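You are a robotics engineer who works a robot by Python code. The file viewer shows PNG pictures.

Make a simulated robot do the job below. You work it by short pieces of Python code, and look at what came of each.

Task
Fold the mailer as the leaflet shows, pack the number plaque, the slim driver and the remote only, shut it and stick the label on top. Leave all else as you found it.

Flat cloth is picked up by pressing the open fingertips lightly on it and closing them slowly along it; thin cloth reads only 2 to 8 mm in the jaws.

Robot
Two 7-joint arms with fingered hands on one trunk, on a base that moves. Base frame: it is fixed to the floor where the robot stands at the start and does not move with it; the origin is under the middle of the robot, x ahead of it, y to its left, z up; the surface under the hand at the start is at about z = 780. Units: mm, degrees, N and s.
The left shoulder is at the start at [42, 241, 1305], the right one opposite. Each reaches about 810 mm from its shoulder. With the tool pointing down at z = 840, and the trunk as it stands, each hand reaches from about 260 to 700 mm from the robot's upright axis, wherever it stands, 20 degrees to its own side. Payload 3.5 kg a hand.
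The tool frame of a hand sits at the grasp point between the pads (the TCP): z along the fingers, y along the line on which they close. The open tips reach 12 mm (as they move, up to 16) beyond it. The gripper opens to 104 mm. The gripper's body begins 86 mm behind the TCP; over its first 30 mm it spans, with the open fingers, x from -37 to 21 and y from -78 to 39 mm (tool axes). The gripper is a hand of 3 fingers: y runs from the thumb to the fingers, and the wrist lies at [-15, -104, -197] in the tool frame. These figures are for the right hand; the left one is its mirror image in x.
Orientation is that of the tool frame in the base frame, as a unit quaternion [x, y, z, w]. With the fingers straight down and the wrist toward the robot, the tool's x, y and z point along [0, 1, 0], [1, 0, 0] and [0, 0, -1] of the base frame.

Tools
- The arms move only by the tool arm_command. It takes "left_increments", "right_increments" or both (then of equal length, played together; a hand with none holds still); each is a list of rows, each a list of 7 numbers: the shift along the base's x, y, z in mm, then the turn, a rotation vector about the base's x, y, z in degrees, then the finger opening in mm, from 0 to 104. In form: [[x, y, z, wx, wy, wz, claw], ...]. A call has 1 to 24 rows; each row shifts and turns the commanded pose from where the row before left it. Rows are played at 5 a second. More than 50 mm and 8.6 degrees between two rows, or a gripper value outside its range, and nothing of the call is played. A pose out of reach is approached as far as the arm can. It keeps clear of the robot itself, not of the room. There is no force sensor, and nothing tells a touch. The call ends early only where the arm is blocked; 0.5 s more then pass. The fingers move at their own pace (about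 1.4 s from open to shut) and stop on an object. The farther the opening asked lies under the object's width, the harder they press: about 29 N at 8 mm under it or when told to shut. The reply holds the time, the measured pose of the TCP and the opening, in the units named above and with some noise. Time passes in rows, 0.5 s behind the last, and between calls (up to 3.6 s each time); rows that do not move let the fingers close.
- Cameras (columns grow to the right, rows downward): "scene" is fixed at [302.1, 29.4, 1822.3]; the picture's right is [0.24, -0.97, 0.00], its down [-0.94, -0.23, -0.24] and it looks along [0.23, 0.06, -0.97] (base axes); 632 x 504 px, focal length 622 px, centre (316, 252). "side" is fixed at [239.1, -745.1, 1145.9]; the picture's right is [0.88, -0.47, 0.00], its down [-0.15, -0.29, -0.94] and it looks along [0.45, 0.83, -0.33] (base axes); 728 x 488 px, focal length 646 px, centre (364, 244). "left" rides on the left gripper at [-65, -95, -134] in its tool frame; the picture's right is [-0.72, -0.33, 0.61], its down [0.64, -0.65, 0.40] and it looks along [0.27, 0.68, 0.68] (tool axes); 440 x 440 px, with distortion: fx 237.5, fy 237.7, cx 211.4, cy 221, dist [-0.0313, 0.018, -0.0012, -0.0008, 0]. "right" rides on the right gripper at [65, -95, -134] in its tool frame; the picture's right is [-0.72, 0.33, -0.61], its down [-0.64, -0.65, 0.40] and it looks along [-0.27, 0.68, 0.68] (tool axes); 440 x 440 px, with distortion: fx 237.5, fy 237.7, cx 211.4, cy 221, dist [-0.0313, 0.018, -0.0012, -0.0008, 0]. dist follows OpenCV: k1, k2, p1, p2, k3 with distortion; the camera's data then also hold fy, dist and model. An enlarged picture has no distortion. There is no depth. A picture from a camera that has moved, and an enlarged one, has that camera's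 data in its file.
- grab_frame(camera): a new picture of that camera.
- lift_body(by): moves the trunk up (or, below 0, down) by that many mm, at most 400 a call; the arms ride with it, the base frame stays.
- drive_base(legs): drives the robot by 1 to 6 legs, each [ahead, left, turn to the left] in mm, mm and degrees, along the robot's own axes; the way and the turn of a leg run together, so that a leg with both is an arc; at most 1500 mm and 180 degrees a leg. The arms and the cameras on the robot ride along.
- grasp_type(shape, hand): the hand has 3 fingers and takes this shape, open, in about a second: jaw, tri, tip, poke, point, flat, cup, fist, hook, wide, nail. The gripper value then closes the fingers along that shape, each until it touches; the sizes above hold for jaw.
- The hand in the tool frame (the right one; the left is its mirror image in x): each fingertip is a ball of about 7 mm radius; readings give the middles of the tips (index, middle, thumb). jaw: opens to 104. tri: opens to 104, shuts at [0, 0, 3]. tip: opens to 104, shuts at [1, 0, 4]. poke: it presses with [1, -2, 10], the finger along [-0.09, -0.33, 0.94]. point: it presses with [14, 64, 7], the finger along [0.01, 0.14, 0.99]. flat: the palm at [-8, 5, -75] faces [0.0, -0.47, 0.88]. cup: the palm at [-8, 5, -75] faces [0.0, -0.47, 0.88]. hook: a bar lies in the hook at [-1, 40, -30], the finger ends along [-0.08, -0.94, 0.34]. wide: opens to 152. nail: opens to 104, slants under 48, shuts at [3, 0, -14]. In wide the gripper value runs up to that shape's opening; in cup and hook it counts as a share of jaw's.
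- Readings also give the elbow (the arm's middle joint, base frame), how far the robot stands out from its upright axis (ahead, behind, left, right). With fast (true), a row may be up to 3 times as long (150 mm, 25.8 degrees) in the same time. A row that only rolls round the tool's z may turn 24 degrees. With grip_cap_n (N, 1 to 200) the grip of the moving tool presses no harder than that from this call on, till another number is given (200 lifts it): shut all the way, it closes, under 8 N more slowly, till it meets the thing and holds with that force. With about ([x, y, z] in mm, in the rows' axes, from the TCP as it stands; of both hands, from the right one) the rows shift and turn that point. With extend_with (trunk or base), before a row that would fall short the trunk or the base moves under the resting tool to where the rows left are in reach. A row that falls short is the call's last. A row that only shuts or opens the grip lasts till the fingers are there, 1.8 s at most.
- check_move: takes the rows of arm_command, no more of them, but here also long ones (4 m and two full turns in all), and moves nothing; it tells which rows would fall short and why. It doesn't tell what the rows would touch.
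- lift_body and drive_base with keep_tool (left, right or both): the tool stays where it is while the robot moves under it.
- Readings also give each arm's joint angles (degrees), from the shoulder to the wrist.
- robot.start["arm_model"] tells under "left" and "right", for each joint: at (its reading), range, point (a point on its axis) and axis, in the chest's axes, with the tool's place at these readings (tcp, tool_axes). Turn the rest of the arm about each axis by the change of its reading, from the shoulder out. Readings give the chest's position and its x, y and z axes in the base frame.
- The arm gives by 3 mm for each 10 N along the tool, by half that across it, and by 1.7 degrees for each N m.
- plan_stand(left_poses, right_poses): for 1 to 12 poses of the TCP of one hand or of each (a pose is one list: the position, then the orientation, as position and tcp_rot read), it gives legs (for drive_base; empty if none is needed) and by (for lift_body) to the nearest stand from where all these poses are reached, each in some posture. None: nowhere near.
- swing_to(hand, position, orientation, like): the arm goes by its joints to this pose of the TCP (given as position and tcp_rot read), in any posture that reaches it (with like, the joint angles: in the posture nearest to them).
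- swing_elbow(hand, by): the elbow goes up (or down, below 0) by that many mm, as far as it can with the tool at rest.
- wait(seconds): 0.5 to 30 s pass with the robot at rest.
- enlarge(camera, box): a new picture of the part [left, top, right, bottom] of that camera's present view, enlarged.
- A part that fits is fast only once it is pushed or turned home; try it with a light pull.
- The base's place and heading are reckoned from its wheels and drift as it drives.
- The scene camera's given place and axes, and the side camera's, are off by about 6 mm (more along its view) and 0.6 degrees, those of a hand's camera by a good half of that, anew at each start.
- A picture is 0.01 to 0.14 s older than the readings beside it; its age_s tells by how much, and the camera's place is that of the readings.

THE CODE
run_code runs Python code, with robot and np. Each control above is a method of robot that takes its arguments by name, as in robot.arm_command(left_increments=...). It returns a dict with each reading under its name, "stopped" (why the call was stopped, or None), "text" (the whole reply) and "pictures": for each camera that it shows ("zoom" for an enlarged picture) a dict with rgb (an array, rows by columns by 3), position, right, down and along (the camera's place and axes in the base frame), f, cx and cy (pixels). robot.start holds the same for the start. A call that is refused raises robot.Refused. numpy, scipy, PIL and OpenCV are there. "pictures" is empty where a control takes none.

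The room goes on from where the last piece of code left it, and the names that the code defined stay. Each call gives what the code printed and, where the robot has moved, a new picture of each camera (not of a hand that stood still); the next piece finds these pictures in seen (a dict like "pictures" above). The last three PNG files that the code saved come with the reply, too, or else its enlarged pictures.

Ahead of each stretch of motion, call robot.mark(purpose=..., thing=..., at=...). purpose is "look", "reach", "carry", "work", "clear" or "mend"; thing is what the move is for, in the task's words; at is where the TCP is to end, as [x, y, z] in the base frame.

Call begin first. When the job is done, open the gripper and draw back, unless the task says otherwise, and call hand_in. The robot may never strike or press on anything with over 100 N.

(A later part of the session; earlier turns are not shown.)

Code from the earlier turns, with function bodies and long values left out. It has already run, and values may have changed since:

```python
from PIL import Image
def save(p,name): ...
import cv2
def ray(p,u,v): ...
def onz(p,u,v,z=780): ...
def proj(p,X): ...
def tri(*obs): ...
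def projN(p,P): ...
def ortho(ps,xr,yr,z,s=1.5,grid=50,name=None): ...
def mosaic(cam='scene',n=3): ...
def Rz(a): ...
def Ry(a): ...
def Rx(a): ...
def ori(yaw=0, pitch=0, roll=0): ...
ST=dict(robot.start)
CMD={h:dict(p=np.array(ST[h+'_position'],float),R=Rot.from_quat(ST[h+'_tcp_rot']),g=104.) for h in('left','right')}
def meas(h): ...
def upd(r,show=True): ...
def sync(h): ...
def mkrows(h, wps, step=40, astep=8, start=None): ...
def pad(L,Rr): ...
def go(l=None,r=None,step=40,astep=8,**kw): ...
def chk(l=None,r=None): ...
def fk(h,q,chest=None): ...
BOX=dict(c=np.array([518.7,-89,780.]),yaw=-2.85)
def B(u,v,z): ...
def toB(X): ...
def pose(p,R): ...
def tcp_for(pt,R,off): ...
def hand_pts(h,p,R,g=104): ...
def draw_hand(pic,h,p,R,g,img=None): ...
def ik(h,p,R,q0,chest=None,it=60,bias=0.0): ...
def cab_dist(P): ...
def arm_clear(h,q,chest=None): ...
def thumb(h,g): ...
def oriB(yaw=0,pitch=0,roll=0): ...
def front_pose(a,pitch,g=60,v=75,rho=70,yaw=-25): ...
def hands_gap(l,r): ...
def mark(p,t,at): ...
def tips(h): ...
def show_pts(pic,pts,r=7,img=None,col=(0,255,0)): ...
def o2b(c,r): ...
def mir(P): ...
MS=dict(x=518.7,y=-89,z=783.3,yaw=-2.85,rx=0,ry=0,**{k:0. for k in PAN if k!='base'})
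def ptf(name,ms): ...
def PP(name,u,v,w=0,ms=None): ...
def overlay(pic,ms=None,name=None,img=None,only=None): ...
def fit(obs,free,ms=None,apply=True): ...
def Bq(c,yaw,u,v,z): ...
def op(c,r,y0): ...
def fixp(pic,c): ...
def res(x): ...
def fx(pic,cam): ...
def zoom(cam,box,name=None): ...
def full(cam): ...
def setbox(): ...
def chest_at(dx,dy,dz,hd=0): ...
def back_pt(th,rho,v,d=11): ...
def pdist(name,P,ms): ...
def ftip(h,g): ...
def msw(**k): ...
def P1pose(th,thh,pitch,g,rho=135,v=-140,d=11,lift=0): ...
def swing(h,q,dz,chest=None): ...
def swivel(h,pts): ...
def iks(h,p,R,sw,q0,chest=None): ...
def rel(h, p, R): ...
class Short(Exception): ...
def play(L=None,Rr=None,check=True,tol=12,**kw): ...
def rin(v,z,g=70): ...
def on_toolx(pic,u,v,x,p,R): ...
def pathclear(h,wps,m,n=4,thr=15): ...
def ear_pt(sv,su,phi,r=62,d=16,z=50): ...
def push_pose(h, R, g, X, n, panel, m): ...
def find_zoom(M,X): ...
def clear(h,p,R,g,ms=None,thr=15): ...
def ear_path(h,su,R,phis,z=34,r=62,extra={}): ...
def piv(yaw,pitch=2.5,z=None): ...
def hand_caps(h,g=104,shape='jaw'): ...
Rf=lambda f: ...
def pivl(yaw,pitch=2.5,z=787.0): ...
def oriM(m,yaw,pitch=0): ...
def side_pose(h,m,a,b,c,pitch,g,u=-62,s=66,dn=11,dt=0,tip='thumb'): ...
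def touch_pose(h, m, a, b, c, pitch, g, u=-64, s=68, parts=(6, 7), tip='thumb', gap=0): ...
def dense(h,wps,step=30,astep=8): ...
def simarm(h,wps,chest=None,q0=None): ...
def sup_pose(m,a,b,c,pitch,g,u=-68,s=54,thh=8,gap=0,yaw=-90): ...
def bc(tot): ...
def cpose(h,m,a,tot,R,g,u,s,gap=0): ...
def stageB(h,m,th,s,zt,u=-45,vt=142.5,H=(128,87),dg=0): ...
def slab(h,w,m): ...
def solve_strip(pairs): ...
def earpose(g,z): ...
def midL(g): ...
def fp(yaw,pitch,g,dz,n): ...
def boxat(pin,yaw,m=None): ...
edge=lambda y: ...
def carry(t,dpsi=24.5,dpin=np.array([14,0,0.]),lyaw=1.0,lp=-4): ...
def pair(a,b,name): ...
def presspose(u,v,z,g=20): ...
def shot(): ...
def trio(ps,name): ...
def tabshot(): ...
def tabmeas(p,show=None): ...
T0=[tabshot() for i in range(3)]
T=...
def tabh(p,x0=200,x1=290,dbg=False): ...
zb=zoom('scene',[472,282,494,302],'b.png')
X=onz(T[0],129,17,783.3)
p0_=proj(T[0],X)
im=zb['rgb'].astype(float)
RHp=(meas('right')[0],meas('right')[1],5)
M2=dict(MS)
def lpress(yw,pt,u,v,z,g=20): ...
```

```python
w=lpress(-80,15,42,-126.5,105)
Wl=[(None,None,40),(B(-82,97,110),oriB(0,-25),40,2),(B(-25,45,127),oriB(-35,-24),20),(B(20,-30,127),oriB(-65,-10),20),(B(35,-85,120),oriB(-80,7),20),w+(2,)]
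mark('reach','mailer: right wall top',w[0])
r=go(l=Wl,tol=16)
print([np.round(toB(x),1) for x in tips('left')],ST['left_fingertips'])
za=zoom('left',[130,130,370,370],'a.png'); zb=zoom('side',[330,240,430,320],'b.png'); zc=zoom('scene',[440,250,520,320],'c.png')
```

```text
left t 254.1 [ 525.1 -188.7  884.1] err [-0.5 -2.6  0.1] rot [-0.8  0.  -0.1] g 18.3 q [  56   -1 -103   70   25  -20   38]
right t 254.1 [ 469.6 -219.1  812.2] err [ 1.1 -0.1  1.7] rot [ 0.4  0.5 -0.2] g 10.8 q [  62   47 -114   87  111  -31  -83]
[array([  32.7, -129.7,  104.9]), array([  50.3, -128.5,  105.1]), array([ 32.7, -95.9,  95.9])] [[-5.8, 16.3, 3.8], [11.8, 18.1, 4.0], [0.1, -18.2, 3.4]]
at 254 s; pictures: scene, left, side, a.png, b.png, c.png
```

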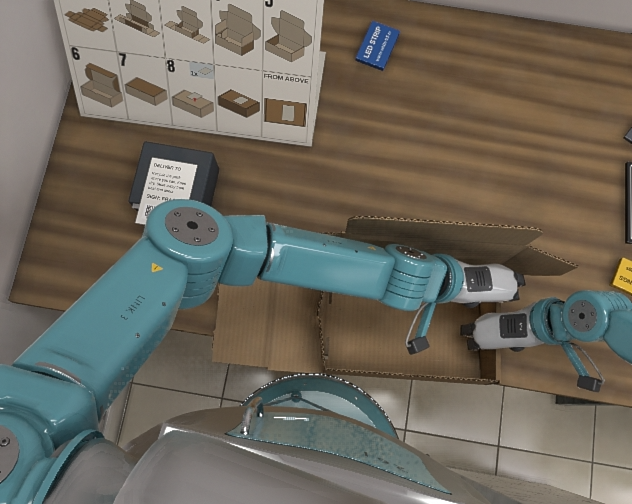

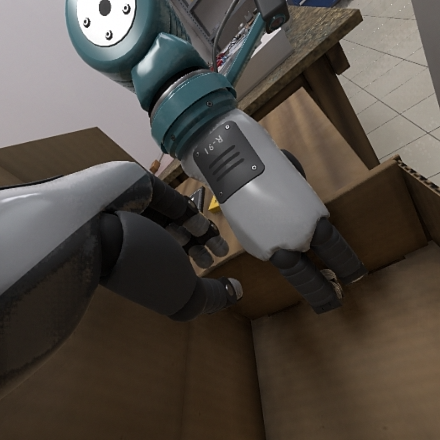

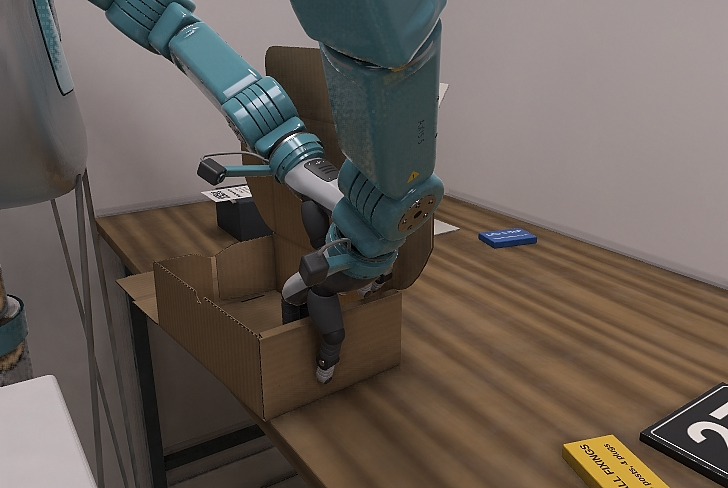

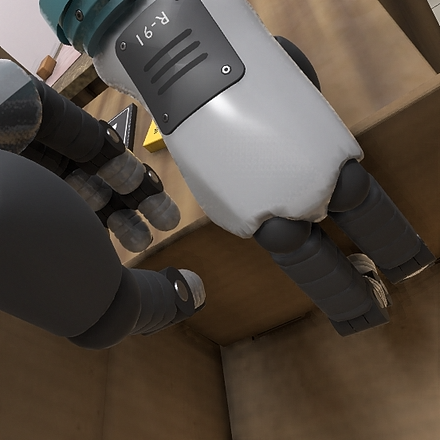

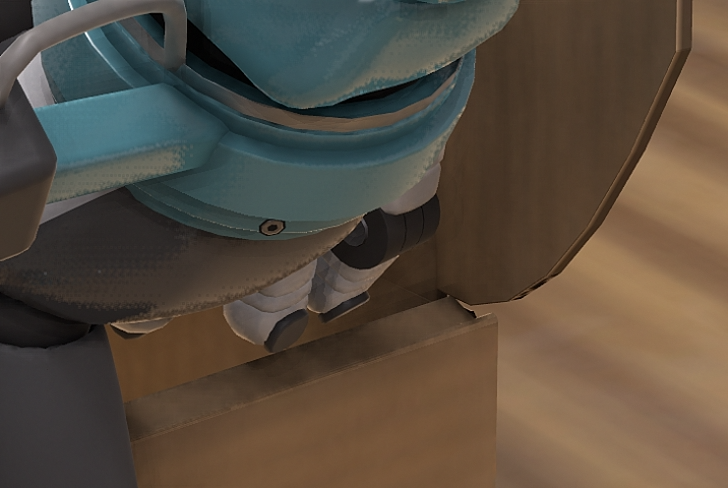

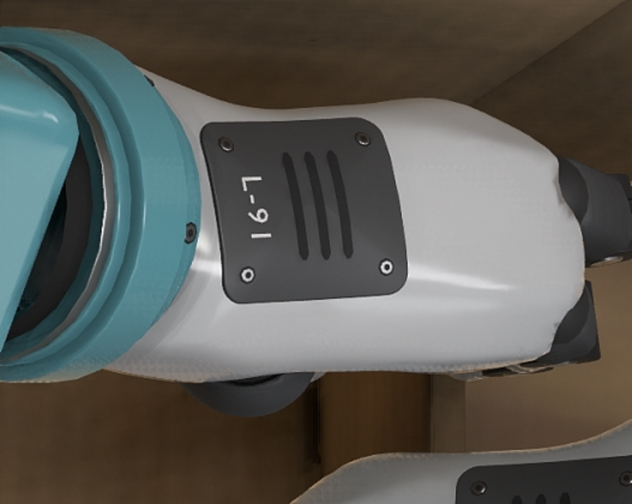

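```python
import inspect
a=zoom('side',[250,150,520,380],'a.png'); b=zoom('scene',[200,110,520,400],'b.png'); c=zoom('left',[0,0,440,440],'c.png')
```

```text
at 254 s; pictures: a.png, b.png, c.png
```

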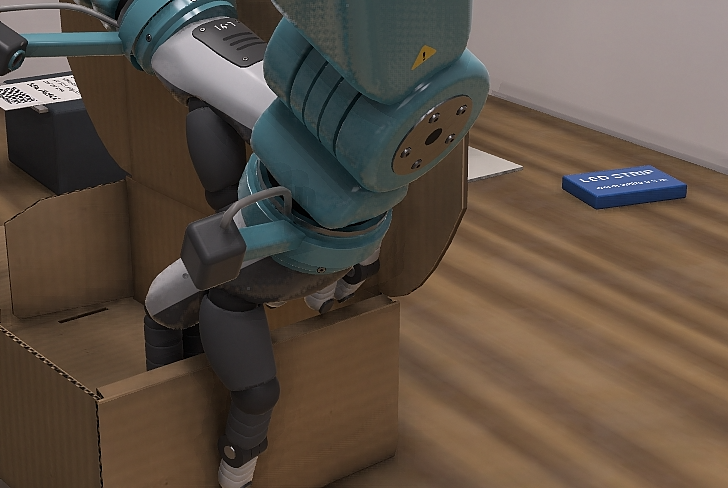

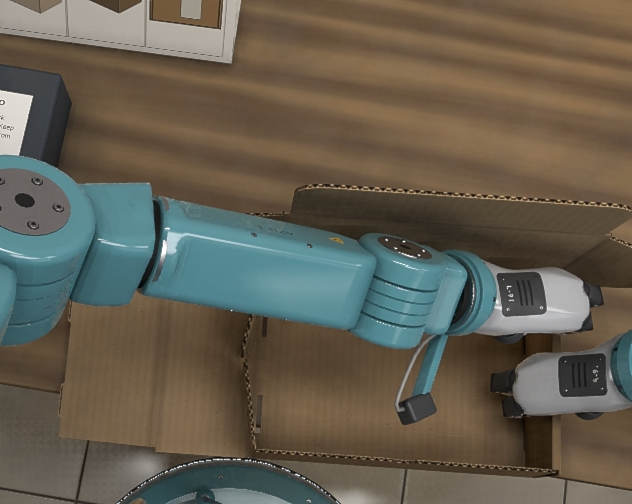

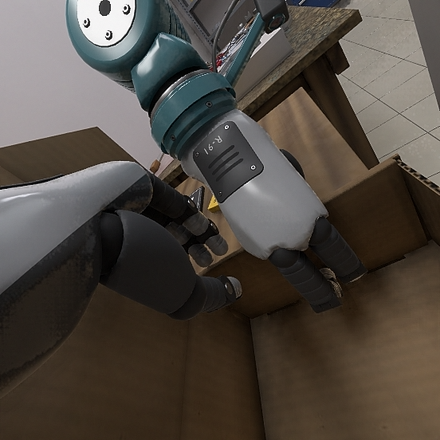

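```python
S0=zoom('side',[385,277,415,297],'a.png'); T0=zoom('left',[260,250,420,350],'b.png'); T1=zoom('left',[150,180,280,330],'c.png')
print([toB(t) for t in tips('left')],[toB(t) for t in tips('right')])
```

```text
[array([  32.7, -129.7,  104.9]), array([  50.3, -128.5,  105.1]), array([ 32.7, -95.9,  95.9])] [array([ -31.9, -119.9,   29.3]), array([ -14.2, -119.6,   29.1]), array([ -25.9, -137.9,   32. ])]
at 254 s; pictures: a.png, b.png, c.png
```

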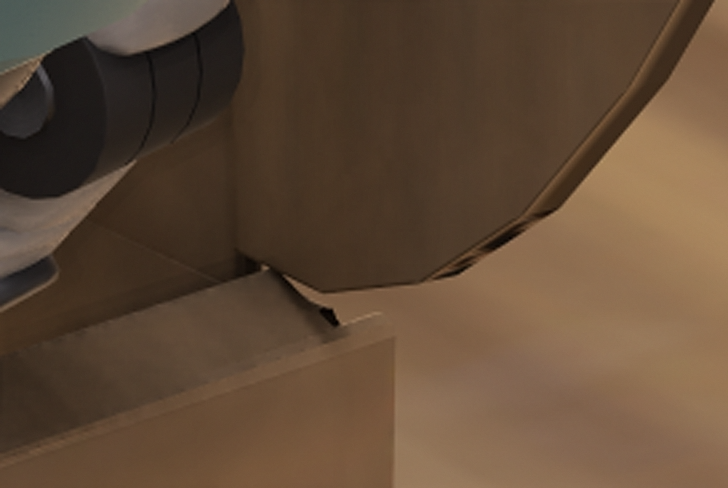

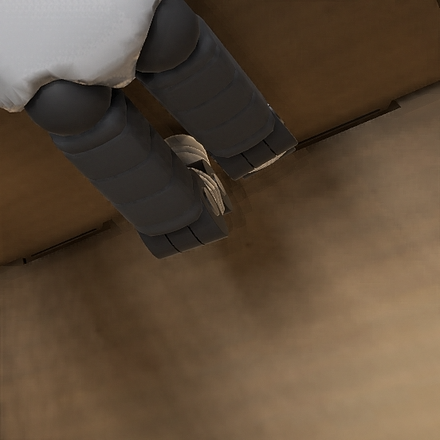

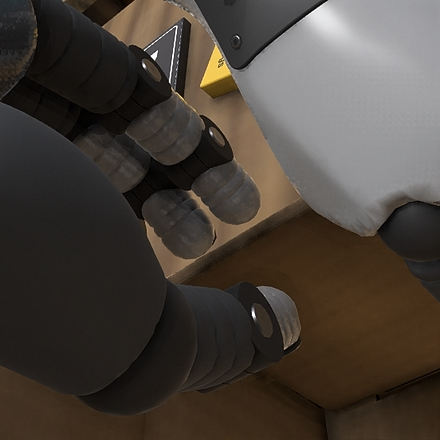

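```python
TF0=zoom('left',[365,275,425,335],'a.png'); TB0=zoom('left',[255,310,315,370],'b.png')
pair(TF0,TB0,'a.png')
```

```text
at 254 s; pictures: b.png, a.png
```

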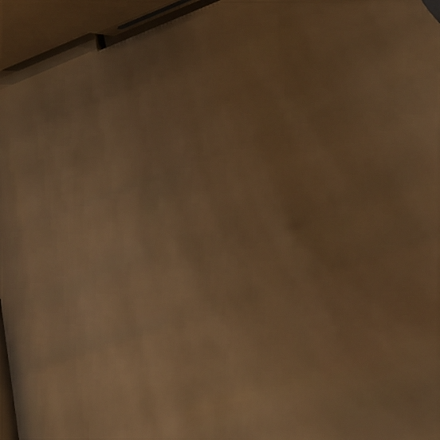

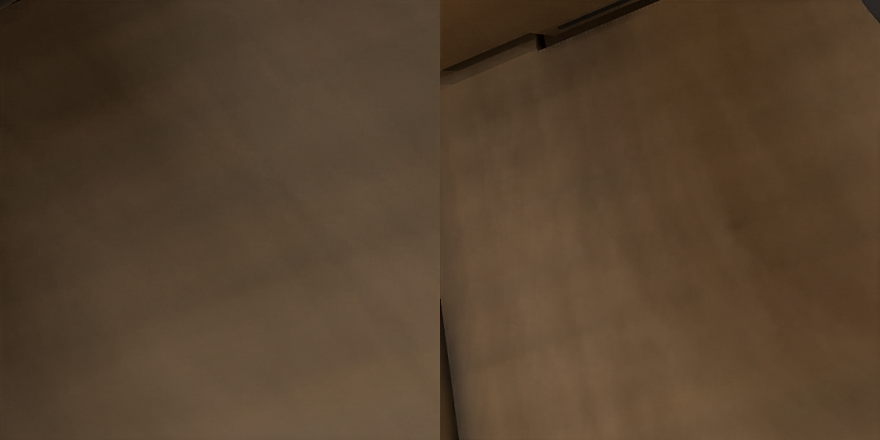

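```python
def tabs2(name,b1=[362,240,412,290],b2=[260,283,310,333]):
    a=zoom('left',b1); b=zoom('left',b2)
    im=np.hstack([a['rgb'],b['rgb']]).astype(float); im=np.clip(im*2.2,0,255).astype(np.uint8); Image.fromarray(im).resize((1320,660),Image.LANCZOS).save(name); return a,b
TF0,TB0=tabs2('a.png')
```

```text
at 254 s; pictures: a.png
```

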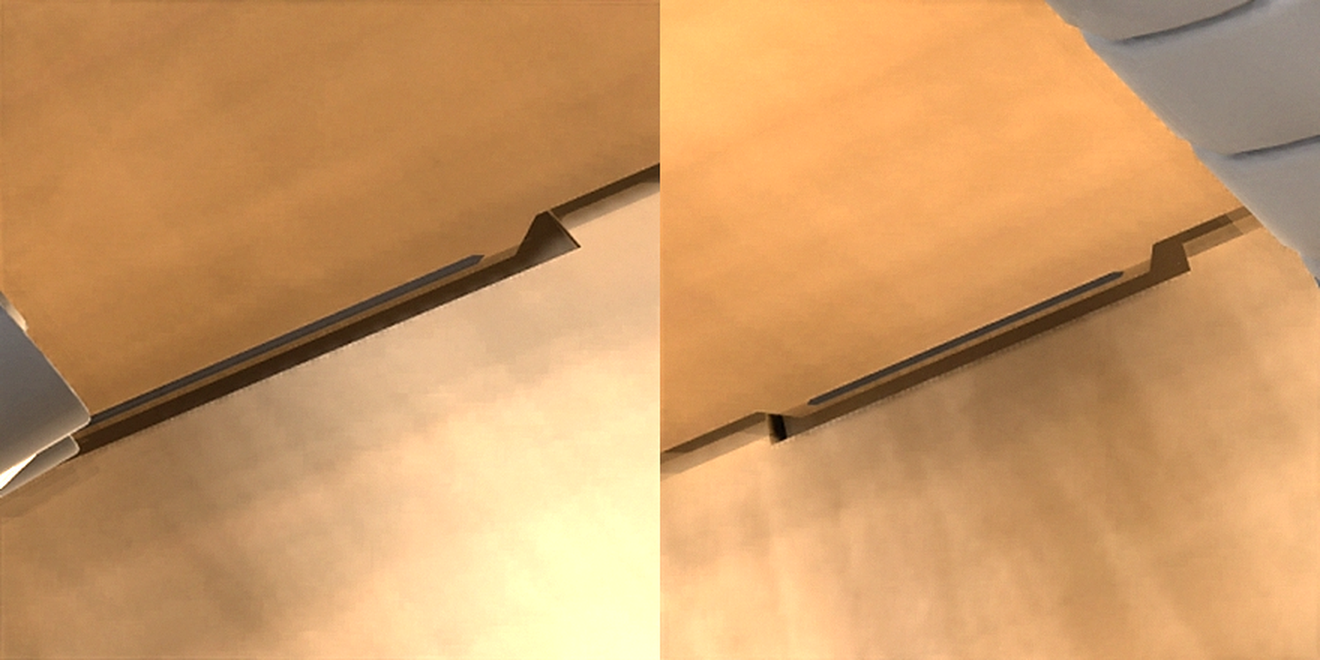

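```python
w1=lpress(-80,15,42,-124.8,97.5); w2=lpress(-80,15,42,-122.5,89)
robot.mark(purpose='work',thing='right side wall of the mailer: press tabs into the slots',at=list(map(float,w2[0])))
go(l=[w1+(1,),w2+(3,)],tol=25)
print([toB(t) for t in tips('left')],[toB(t) for t in tips('right')])
S1=zoom('side',[385,277,415,297],'b.png'); TF1,TB1=tabs2('a.png',[362,245,412,295],[260,290,310,340]); zoom('side',[355,265,415,305],'c.png');
```

```text
left t 255.4 [ 524.7 -185.7  877.9] err [-0.1 -3.5  9.9] rot [-2.  -0.6 -0.4] g 18.9 q [  54    0 -102   69   24  -17   38]
right t 255.4 [ 469.5 -219.1  812.2] err [ 1.  -0.1  1.7] rot [ 0.4  0.4 -0.3] g 10.8 q [  62   46 -114   87  111  -31  -83]
[array([  33. , -128.7,  100.4]), array([  48.9, -123.5,   99. ]), array([ 33. , -93.1,  89.3])] [array([ -31.9, -119.9,   29.3]), array([ -14.2, -119.6,   29.1]), array([ -26. , -137.9,   32. ])]
at 255 s; pictures: scene, left, side, b.png, a.png, c.png
```

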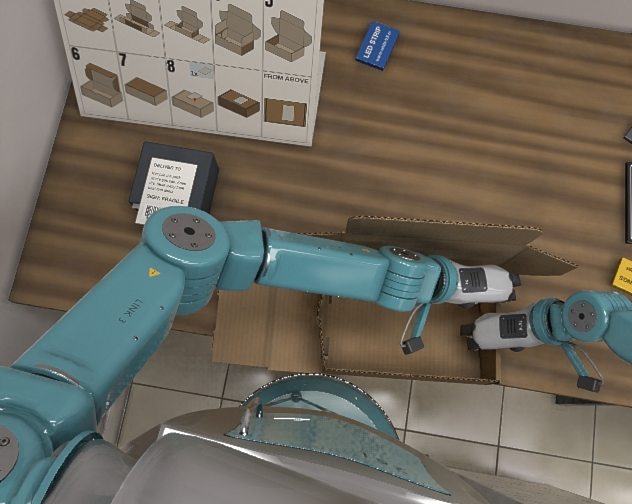

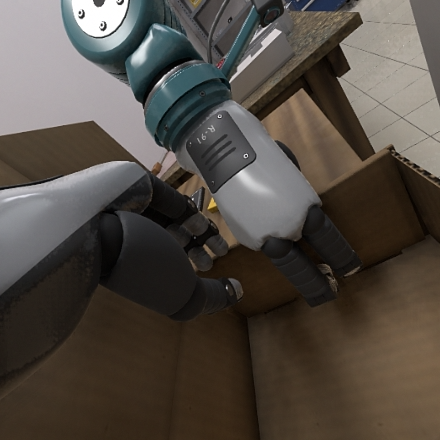

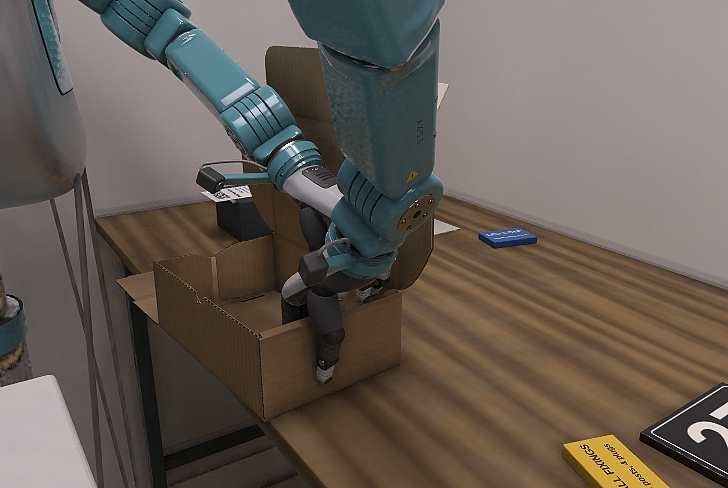

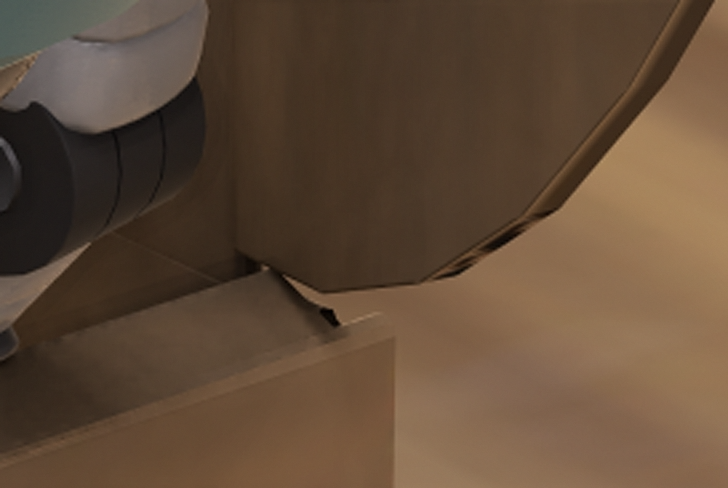

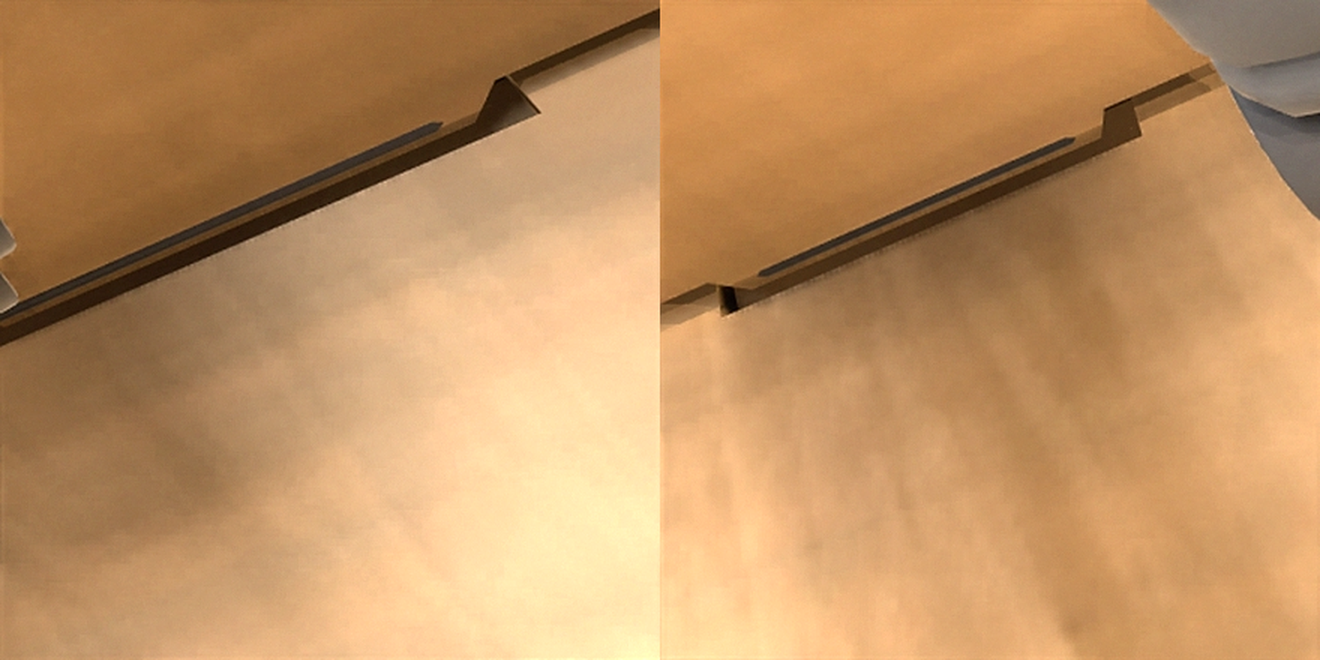

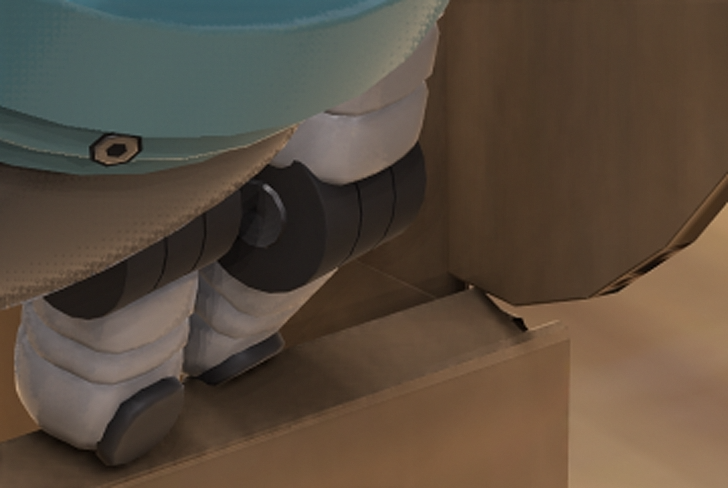

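```python
a=zoom('scene',[200,300,240,350],'a.png'); b=zoom('side',[240,285,290,310],'b.png'); c=zoom('scene',[310,300,360,365],'c.png')
```

```text
at 255 s; pictures: a.png, b.png, c.png
```

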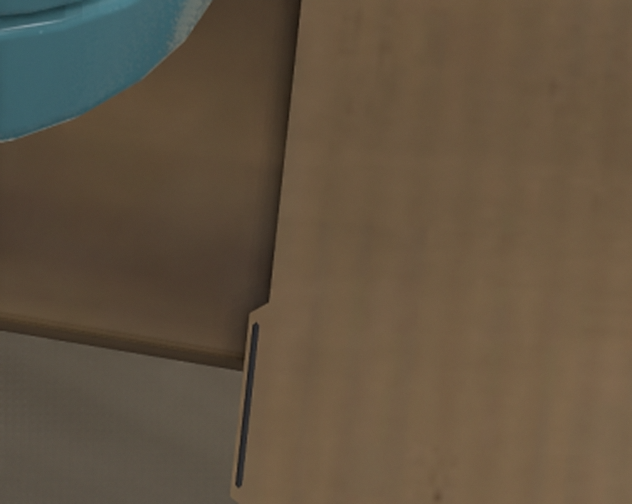

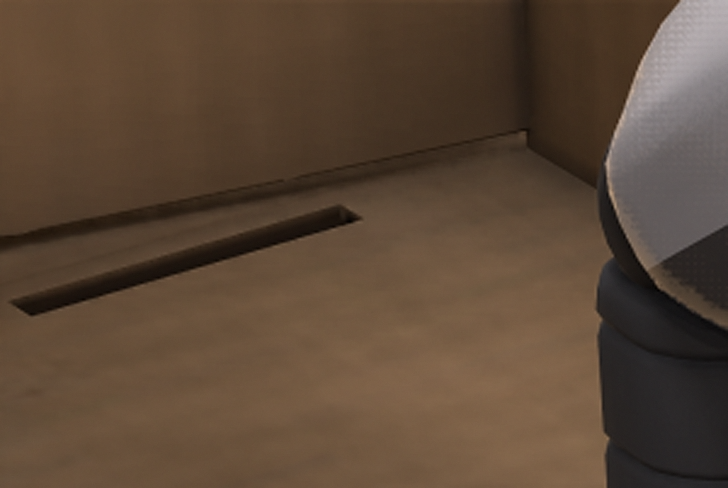

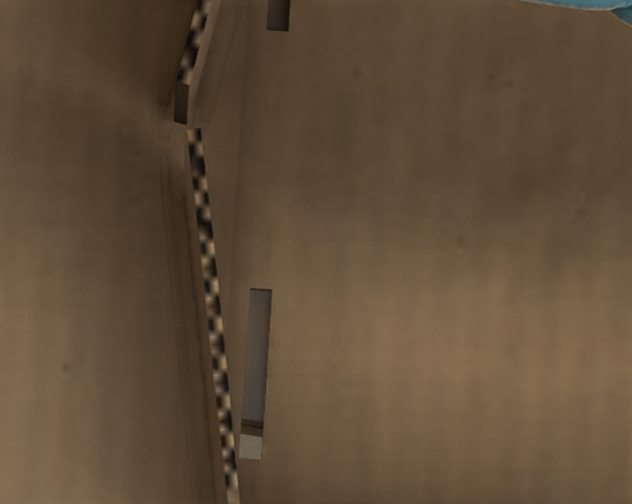

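```python
robot.mark(purpose='work',thing='right side wall of the mailer: press tabs into the slots',at=list(map(float,CMD['right']['p']+[0,0,-4])))
go(r=[(CMD['right']['p']+np.array([0,0,-4.]),oriB(90,-11),0,4)],tol=25,grip_cap_n=15)
print([toB(t) for t in tips('left')],[toB(t) for t in tips('right')])
S1=zoom('side',[385,277,415,297],'b.png'); TF1,TB1=tabs2('a.png',[362,245,412,295],[260,290,310,340])
```

```text
left t 256.7 [ 525.  -185.6  877.7] err [ 0.2 -3.4  9.7] rot [-2.  -0.6 -0.1] g 19.4 q [  54    0 -102   69   24  -17   38]
right t 256.7 [ 468.2 -217.9  810.4] err [-0.3  1.1  3.9] rot [ 0.5  0.2 -0.5] g 12.3 q [  68   44 -122   90  103  -27  -70]
[array([  33.5, -129.3,   99.9]), array([  50.4, -122.6,   99.2]), array([ 33.3, -93. ,  89.1])] [array([ -31.3, -118.9,   26.3]), array([ -15.9, -118.6,   25.8]), array([ -27.1, -139.1,   29.3])]
at 257 s; pictures: scene, right, side, b.png, a.png
```

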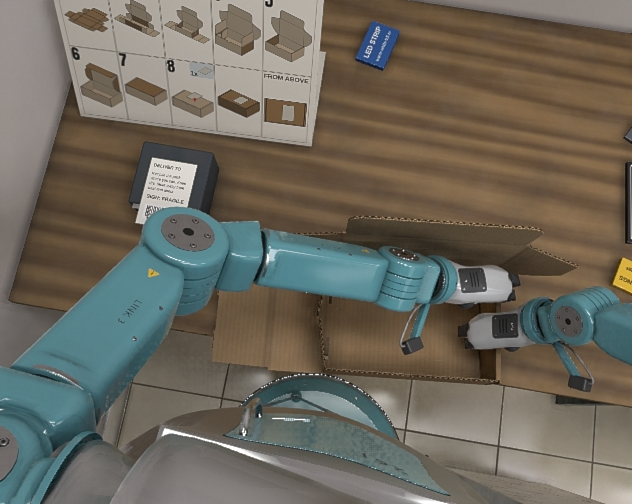

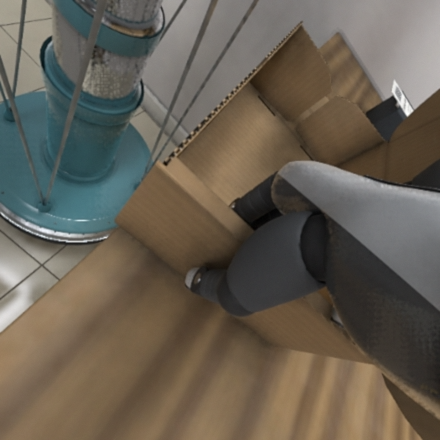

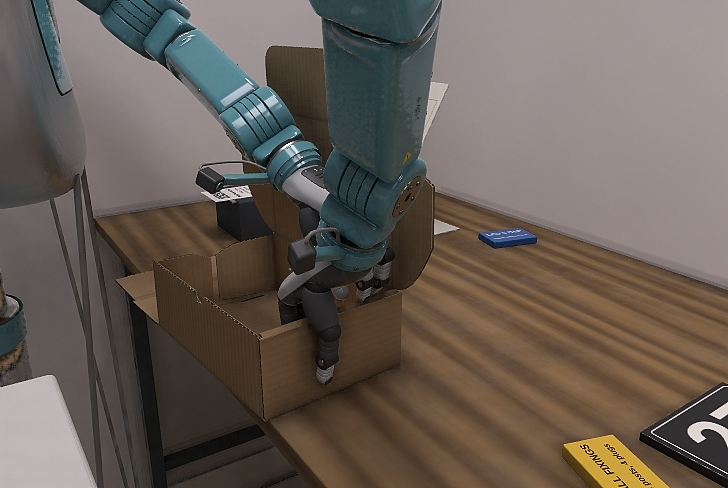

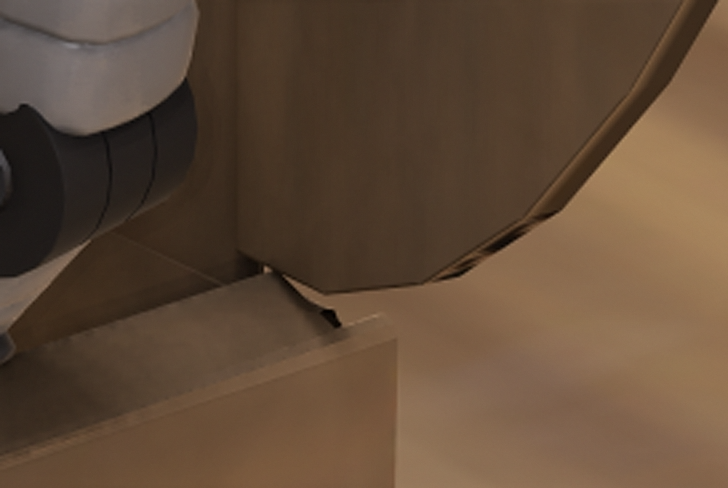

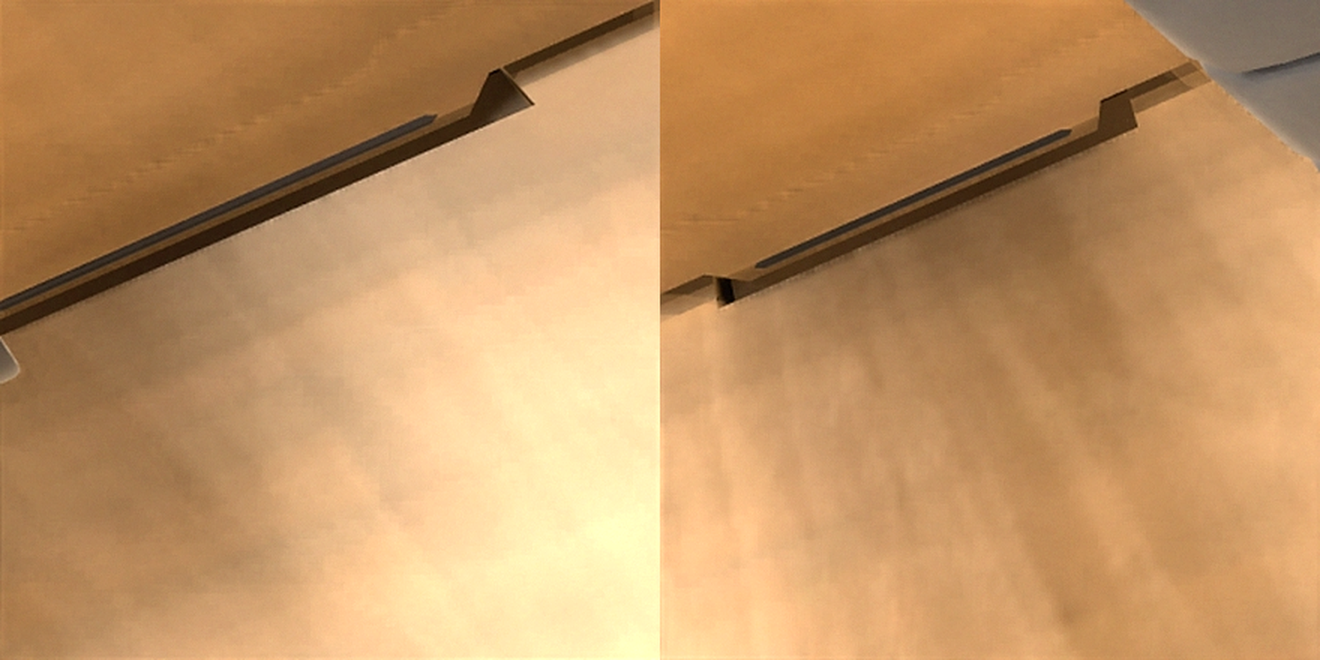

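```python
A1=zoom('side',[248,325,278,345],'a.png'); A2=zoom('right',[148,148,188,188],'b.png'); A3=zoom('left',[372,135,412,175],'c.png')
for p,n in((A1,'a.png'),(A2,'b.png'),(A3,'c.png')):
    im=np.clip(p['rgb'].astype(float)*1.7,0,255).astype(np.uint8); I=Image.fromarray(im); I.resize((I.width*2,I.height*2),Image.LANCZOS).save(n) if I.width<500 else I.save(n)
```

```text
at 257 s; pictures: a.png, b.png, c.png
```

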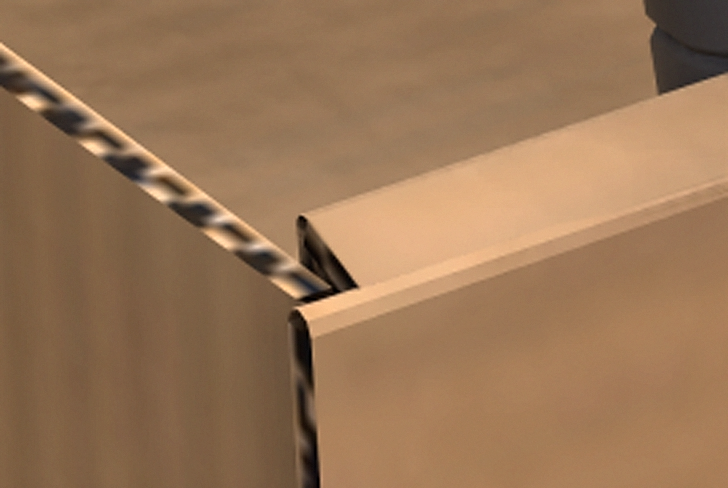

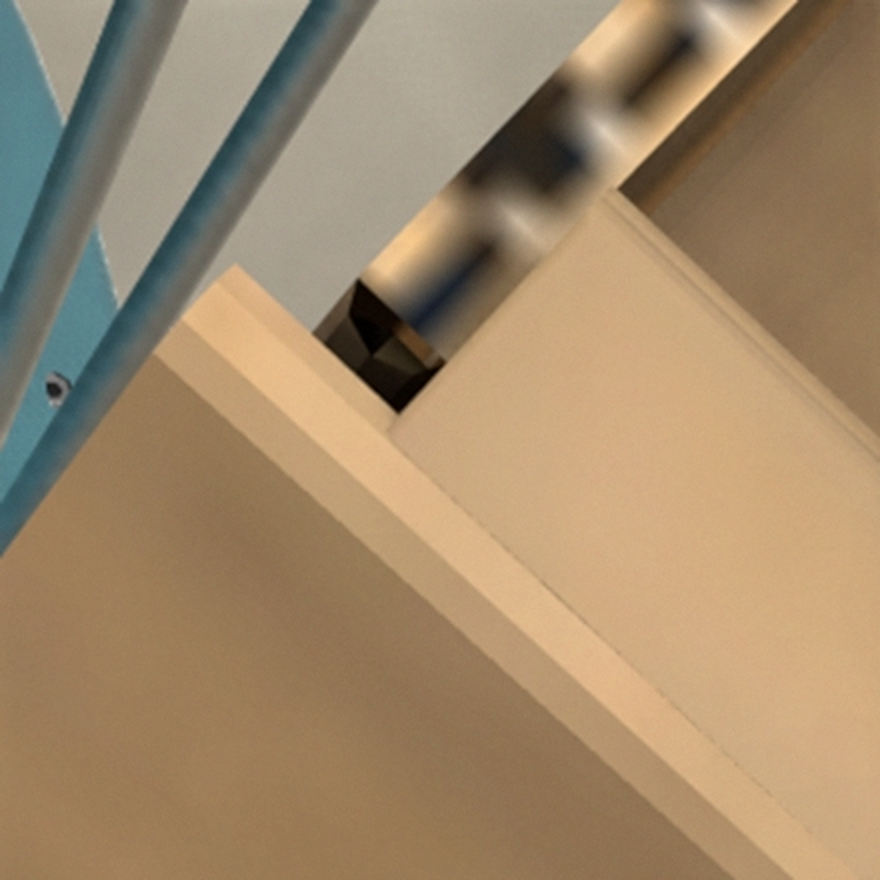

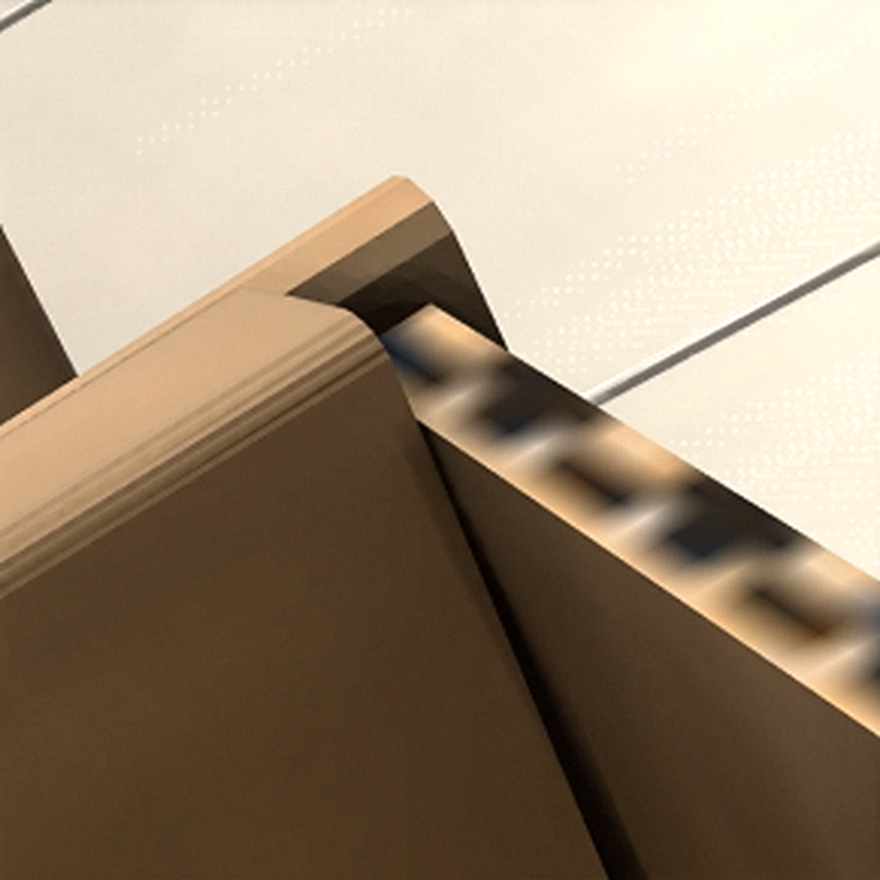

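```python
print(toB(seen['right']['position']) if 'right' in seen else None)
P=full('left'); print('leftcam',toB(P['position'])); Sx=full('scene'); print('scenecam',toB(Sx['position']))
for u in(-60,-30,30,60): print(u,proj(Sx,B(u,-125,3.3)),proj(P,B(u,-125,3.3)))
SZ=zoom('scene',[455,305,505,365]); im=np.clip(SZ['rgb'].astype(float)*2.5,0,255).astype(np.uint8); Image.fromarray(im).resize((1264,1008),Image.LANCZOS).save('a.png')
```

```text
[ -91.  -198.8  179.9]
leftcam [-48.    6.3 198.1]
scenecam [-138.5  147.4 1042.8]
-60 [481.  363.9] [388.1 254.5]
-30 [480.8 345.6] [351.6 271.7]
30 [480.2 309.7] [290.2 300.5]
60 [479.9 292.1] [264.1 312.6]
at 257 s; pictures: a.png
```

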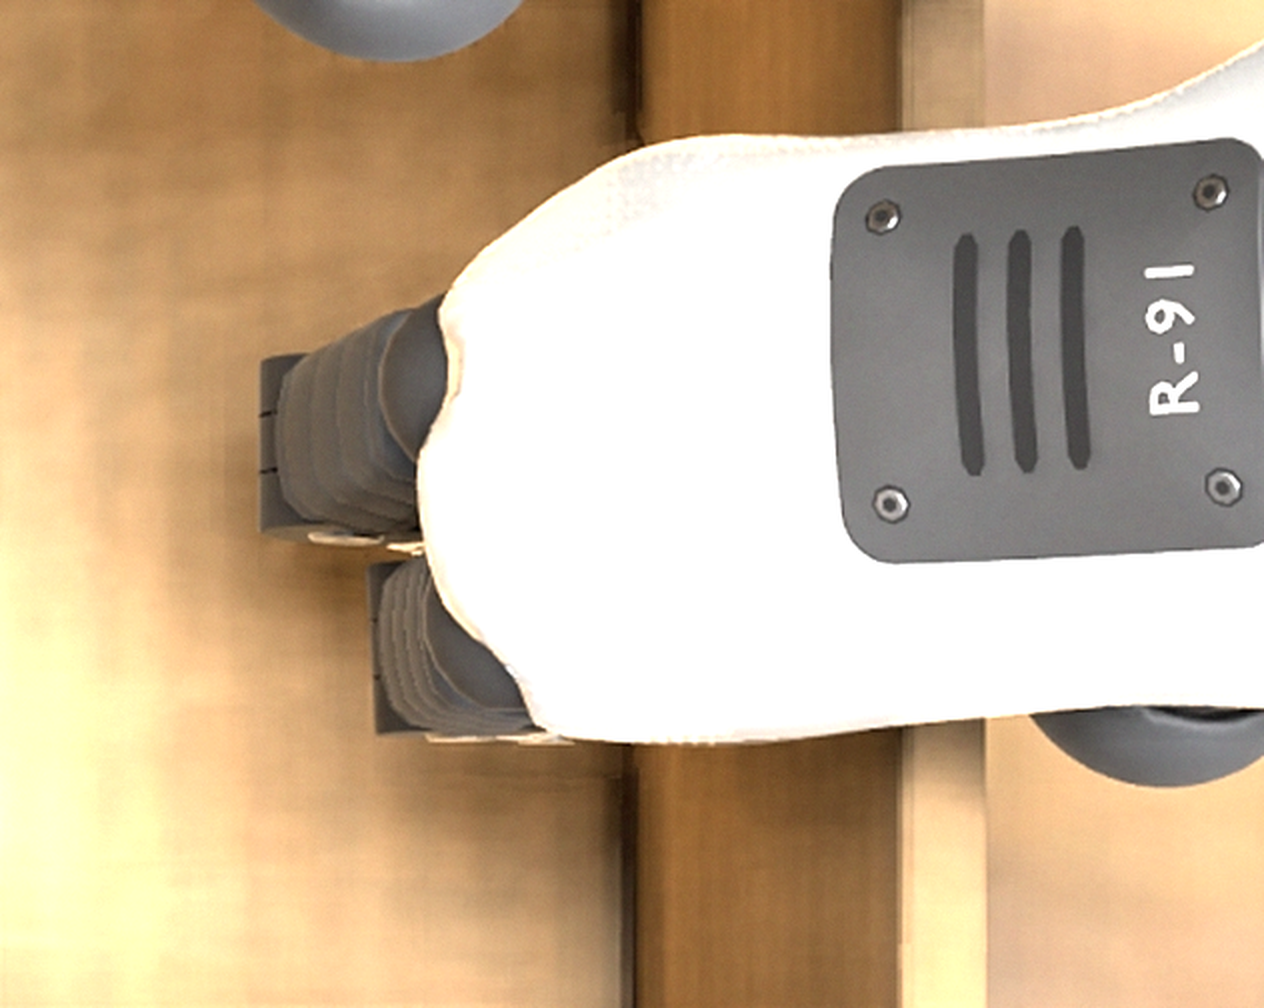

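```python
Z1=zoom('scene',[471,353,491,369]); Z2=zoom('scene',[470,298,490,314])
im=np.hstack([Z1['rgb'],Z2['rgb']]).astype(float); im=255*(np.clip(im/110,0,1))**0.7; Image.fromarray(im.astype(np.uint8)).save('a.png')
print(Z1['f'])
for nm,Z,rows in(('front',Z1,slice(120,260)),('back',Z2,slice(240,330))):
    pr=Z['rgb'][rows].astype(float).mean(0); print(nm); print(np.round(pr[250:350:3,0]).astype(int)); print(np.round(pr[250:350:3,2]/pr[250:350:3,0],2))
```

```text
9957.6
front
[74 74 74 74 74 73 73 73 73 70 67 64 54 40 33 31 32 26 44 63 67 70 71 68
 70 75 77 78 81 83 83 82 83 83]
[0.5 0.5 0.5 0.5 0.5 0.5 0.5 0.5 0.5 0.5 0.5 0.5 0.6 0.5 0.5 0.5 0.4 0.4
 0.4 0.4 0.4 0.4 0.4 0.4 0.4 0.4 0.4 0.4 0.4 0.4 0.4 0.4 0.4 0.4]
back
[44 43 43 43 42 42 41 41 41 41 40 41 41 40 40 39 36 34 30 24 15 13 13 16
 19 32 48 47 50 53 52 51 52 54]
[0.4 0.4 0.4 0.4 0.4 0.4 0.4 0.4 0.4 0.4 0.4 0.4 0.4 0.4 0.4 0.4 0.4 0.3
 0.3 0.3 0.2 0.2 0.2 0.2 0.3 0.3 0.3 0.3 0.3 0.3 0.3 0.3 0.3 0.3]
at 257 s; pictures: a.png
```

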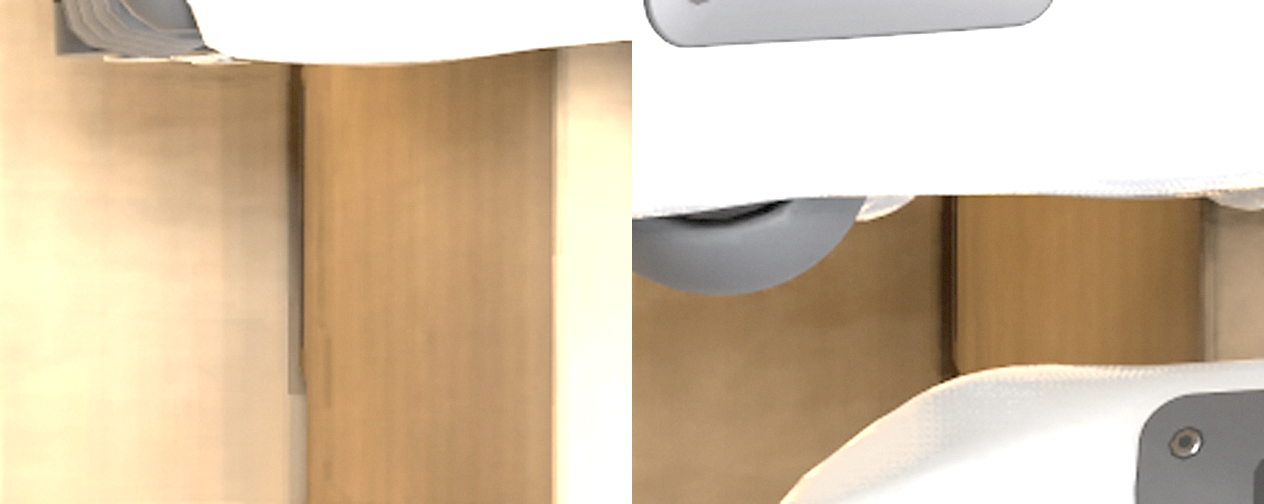

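```python
from scipy.ndimage import map_coordinates
def prof(pic,u0,u1,vs,z=3.3):
    out=[]
    for v in vs:
        pts=np.array([proj(pic,B(u,v,z)) for u in np.linspace(u0,u1,25)])
        out.append([map_coordinates(pic['rgb'][:,:,c].astype(float),[pts[:,1],pts[:,0]],order=1).mean() for c in range(3)])
    return np.array(out)
ZL=zoom('left',[365,245,400,280]); ZLb=zoom('left',[265,290,300,325])
vs=np.arange(-119,-133,-.05)
import matplotlib
```

```text
Traceback (most recent call last):
  File "code188", line 10, in <module>
    import matplotlib
ModuleNotFoundError: No module named 'matplotlib'
at 257 s; pictures: 704_zoom.png, 705_zoom.png
```

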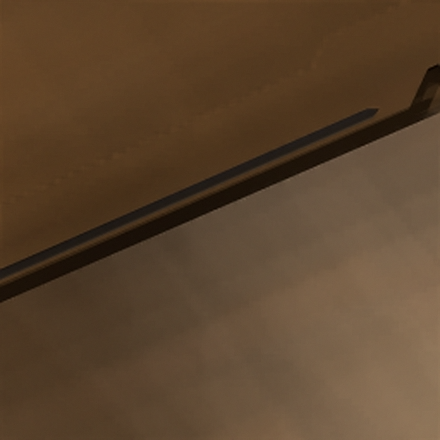

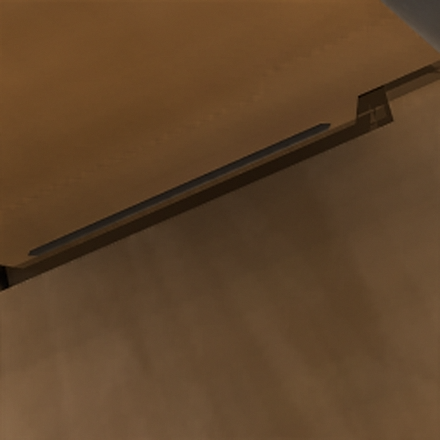

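```python
def rect(pic,u0,u1,v0,v1,s=20,z=3.3):
    U=np.arange(u0,u1,1/s); V=np.arange(v0,v1,1/s); UU,VV=np.meshgrid(U,V)
    X=BOX['c']+Rz(BOX['yaw']).apply(np.c_[UU.ravel(),VV.ravel(),np.full(UU.size,z)])-np.array(pic['position'])
    d=X@np.array(pic['along']); x=pic['cx']+pic['f']*(X@np.array(pic['right']))/d; y=pic['cy']+pic['f']*(X@np.array(pic['down']))/d
    return np.stack([map_coordinates(pic['rgb'][:,:,c].astype(float),[y,x],order=1).reshape(UU.shape) for c in range(3)],-1)
ZL=zoom('left',[360,235,415,290]); ZLb=zoom('left',[260,285,305,330])
r1=rect(ZL,-75,-25,-134,-120); r2=rect(ZLb,20,70,-134,-120); r3=rect(Z1,-75,-25,-134,-120); r4=rect(Z2,20,70,-134,-120)
im=np.vstack([r1,r2,r3,r4]); im=255*(np.clip(im/120,0,1))**0.7; Image.fromarray(im.astype(np.uint8)).save('a.png')
```

```text
at 257 s; pictures: a.png
```

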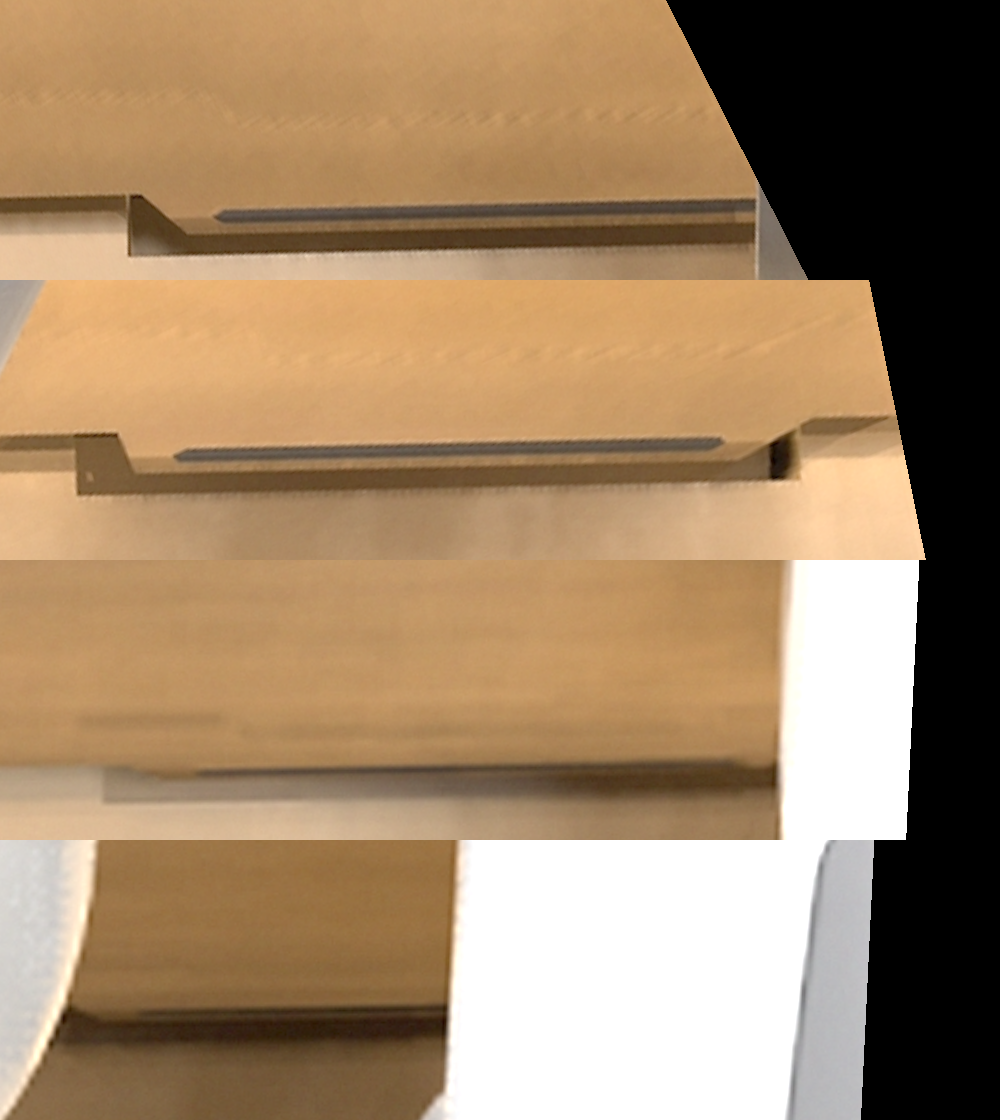

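```python
w3=lpress(-80,15,42,-121,82)
robot.mark(purpose='work',thing='right side wall of the mailer: press tabs into the slots',at=list(map(float,w3[0])))
go(l=[w3+(3,)],tol=25)
print([toB(t) for t in tips('left')],[toB(t) for t in tips('right')])
S2=zoom('side',[385,277,415,297],'b.png'); A1b=zoom('side',[248,325,278,345],'c.png')
def tabrect(name):
    P=full('left'); out=[]
    for (u0,u1) in((-75,-25),(20,70)):
        c=proj(P,B((u0+u1)/2,-125,3.3)); Z=zoom('left',[int(c[0]-28),int(c[1]-28),int(c[0]+28),int(c[1]+28)]); out.append(rect(Z,u0,u1,-134,-118))
    im=np.vstack(out); im=255*(np.clip(im/120,0,1))**0.7; Image.fromarray(im.astype(np.uint8)).save(name); return toB(P['position'])
print(tabrect('a.png'))
```

```text
left t 257.8 [ 525.  -187.   876.2] err [ 0.5 -6.2 15.2] rot [-2.7 -0.9 -0.2] g 20.3 q [  53    0 -101   68   23  -16   38]
right t 257.8 [ 468.2 -218.   810.2] err [-0.3  1.   3.7] rot [ 0.4  0.2 -0.5] g 12.3 q [  68   44 -122   90  103  -27  -70]
[array([  33.2, -130.7,   98.7]), array([  48.7, -124.6,   98.2]), array([ 33. , -94.5,  87.4])] [array([ -31.4, -119. ,   26.1]), array([ -16. , -118.7,   25.6]), array([ -27.1, -139.2,   29.2])]
[-47.5   8.2 194.8]
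at 258 s; pictures: scene, side, b.png, c.png, a.png
```

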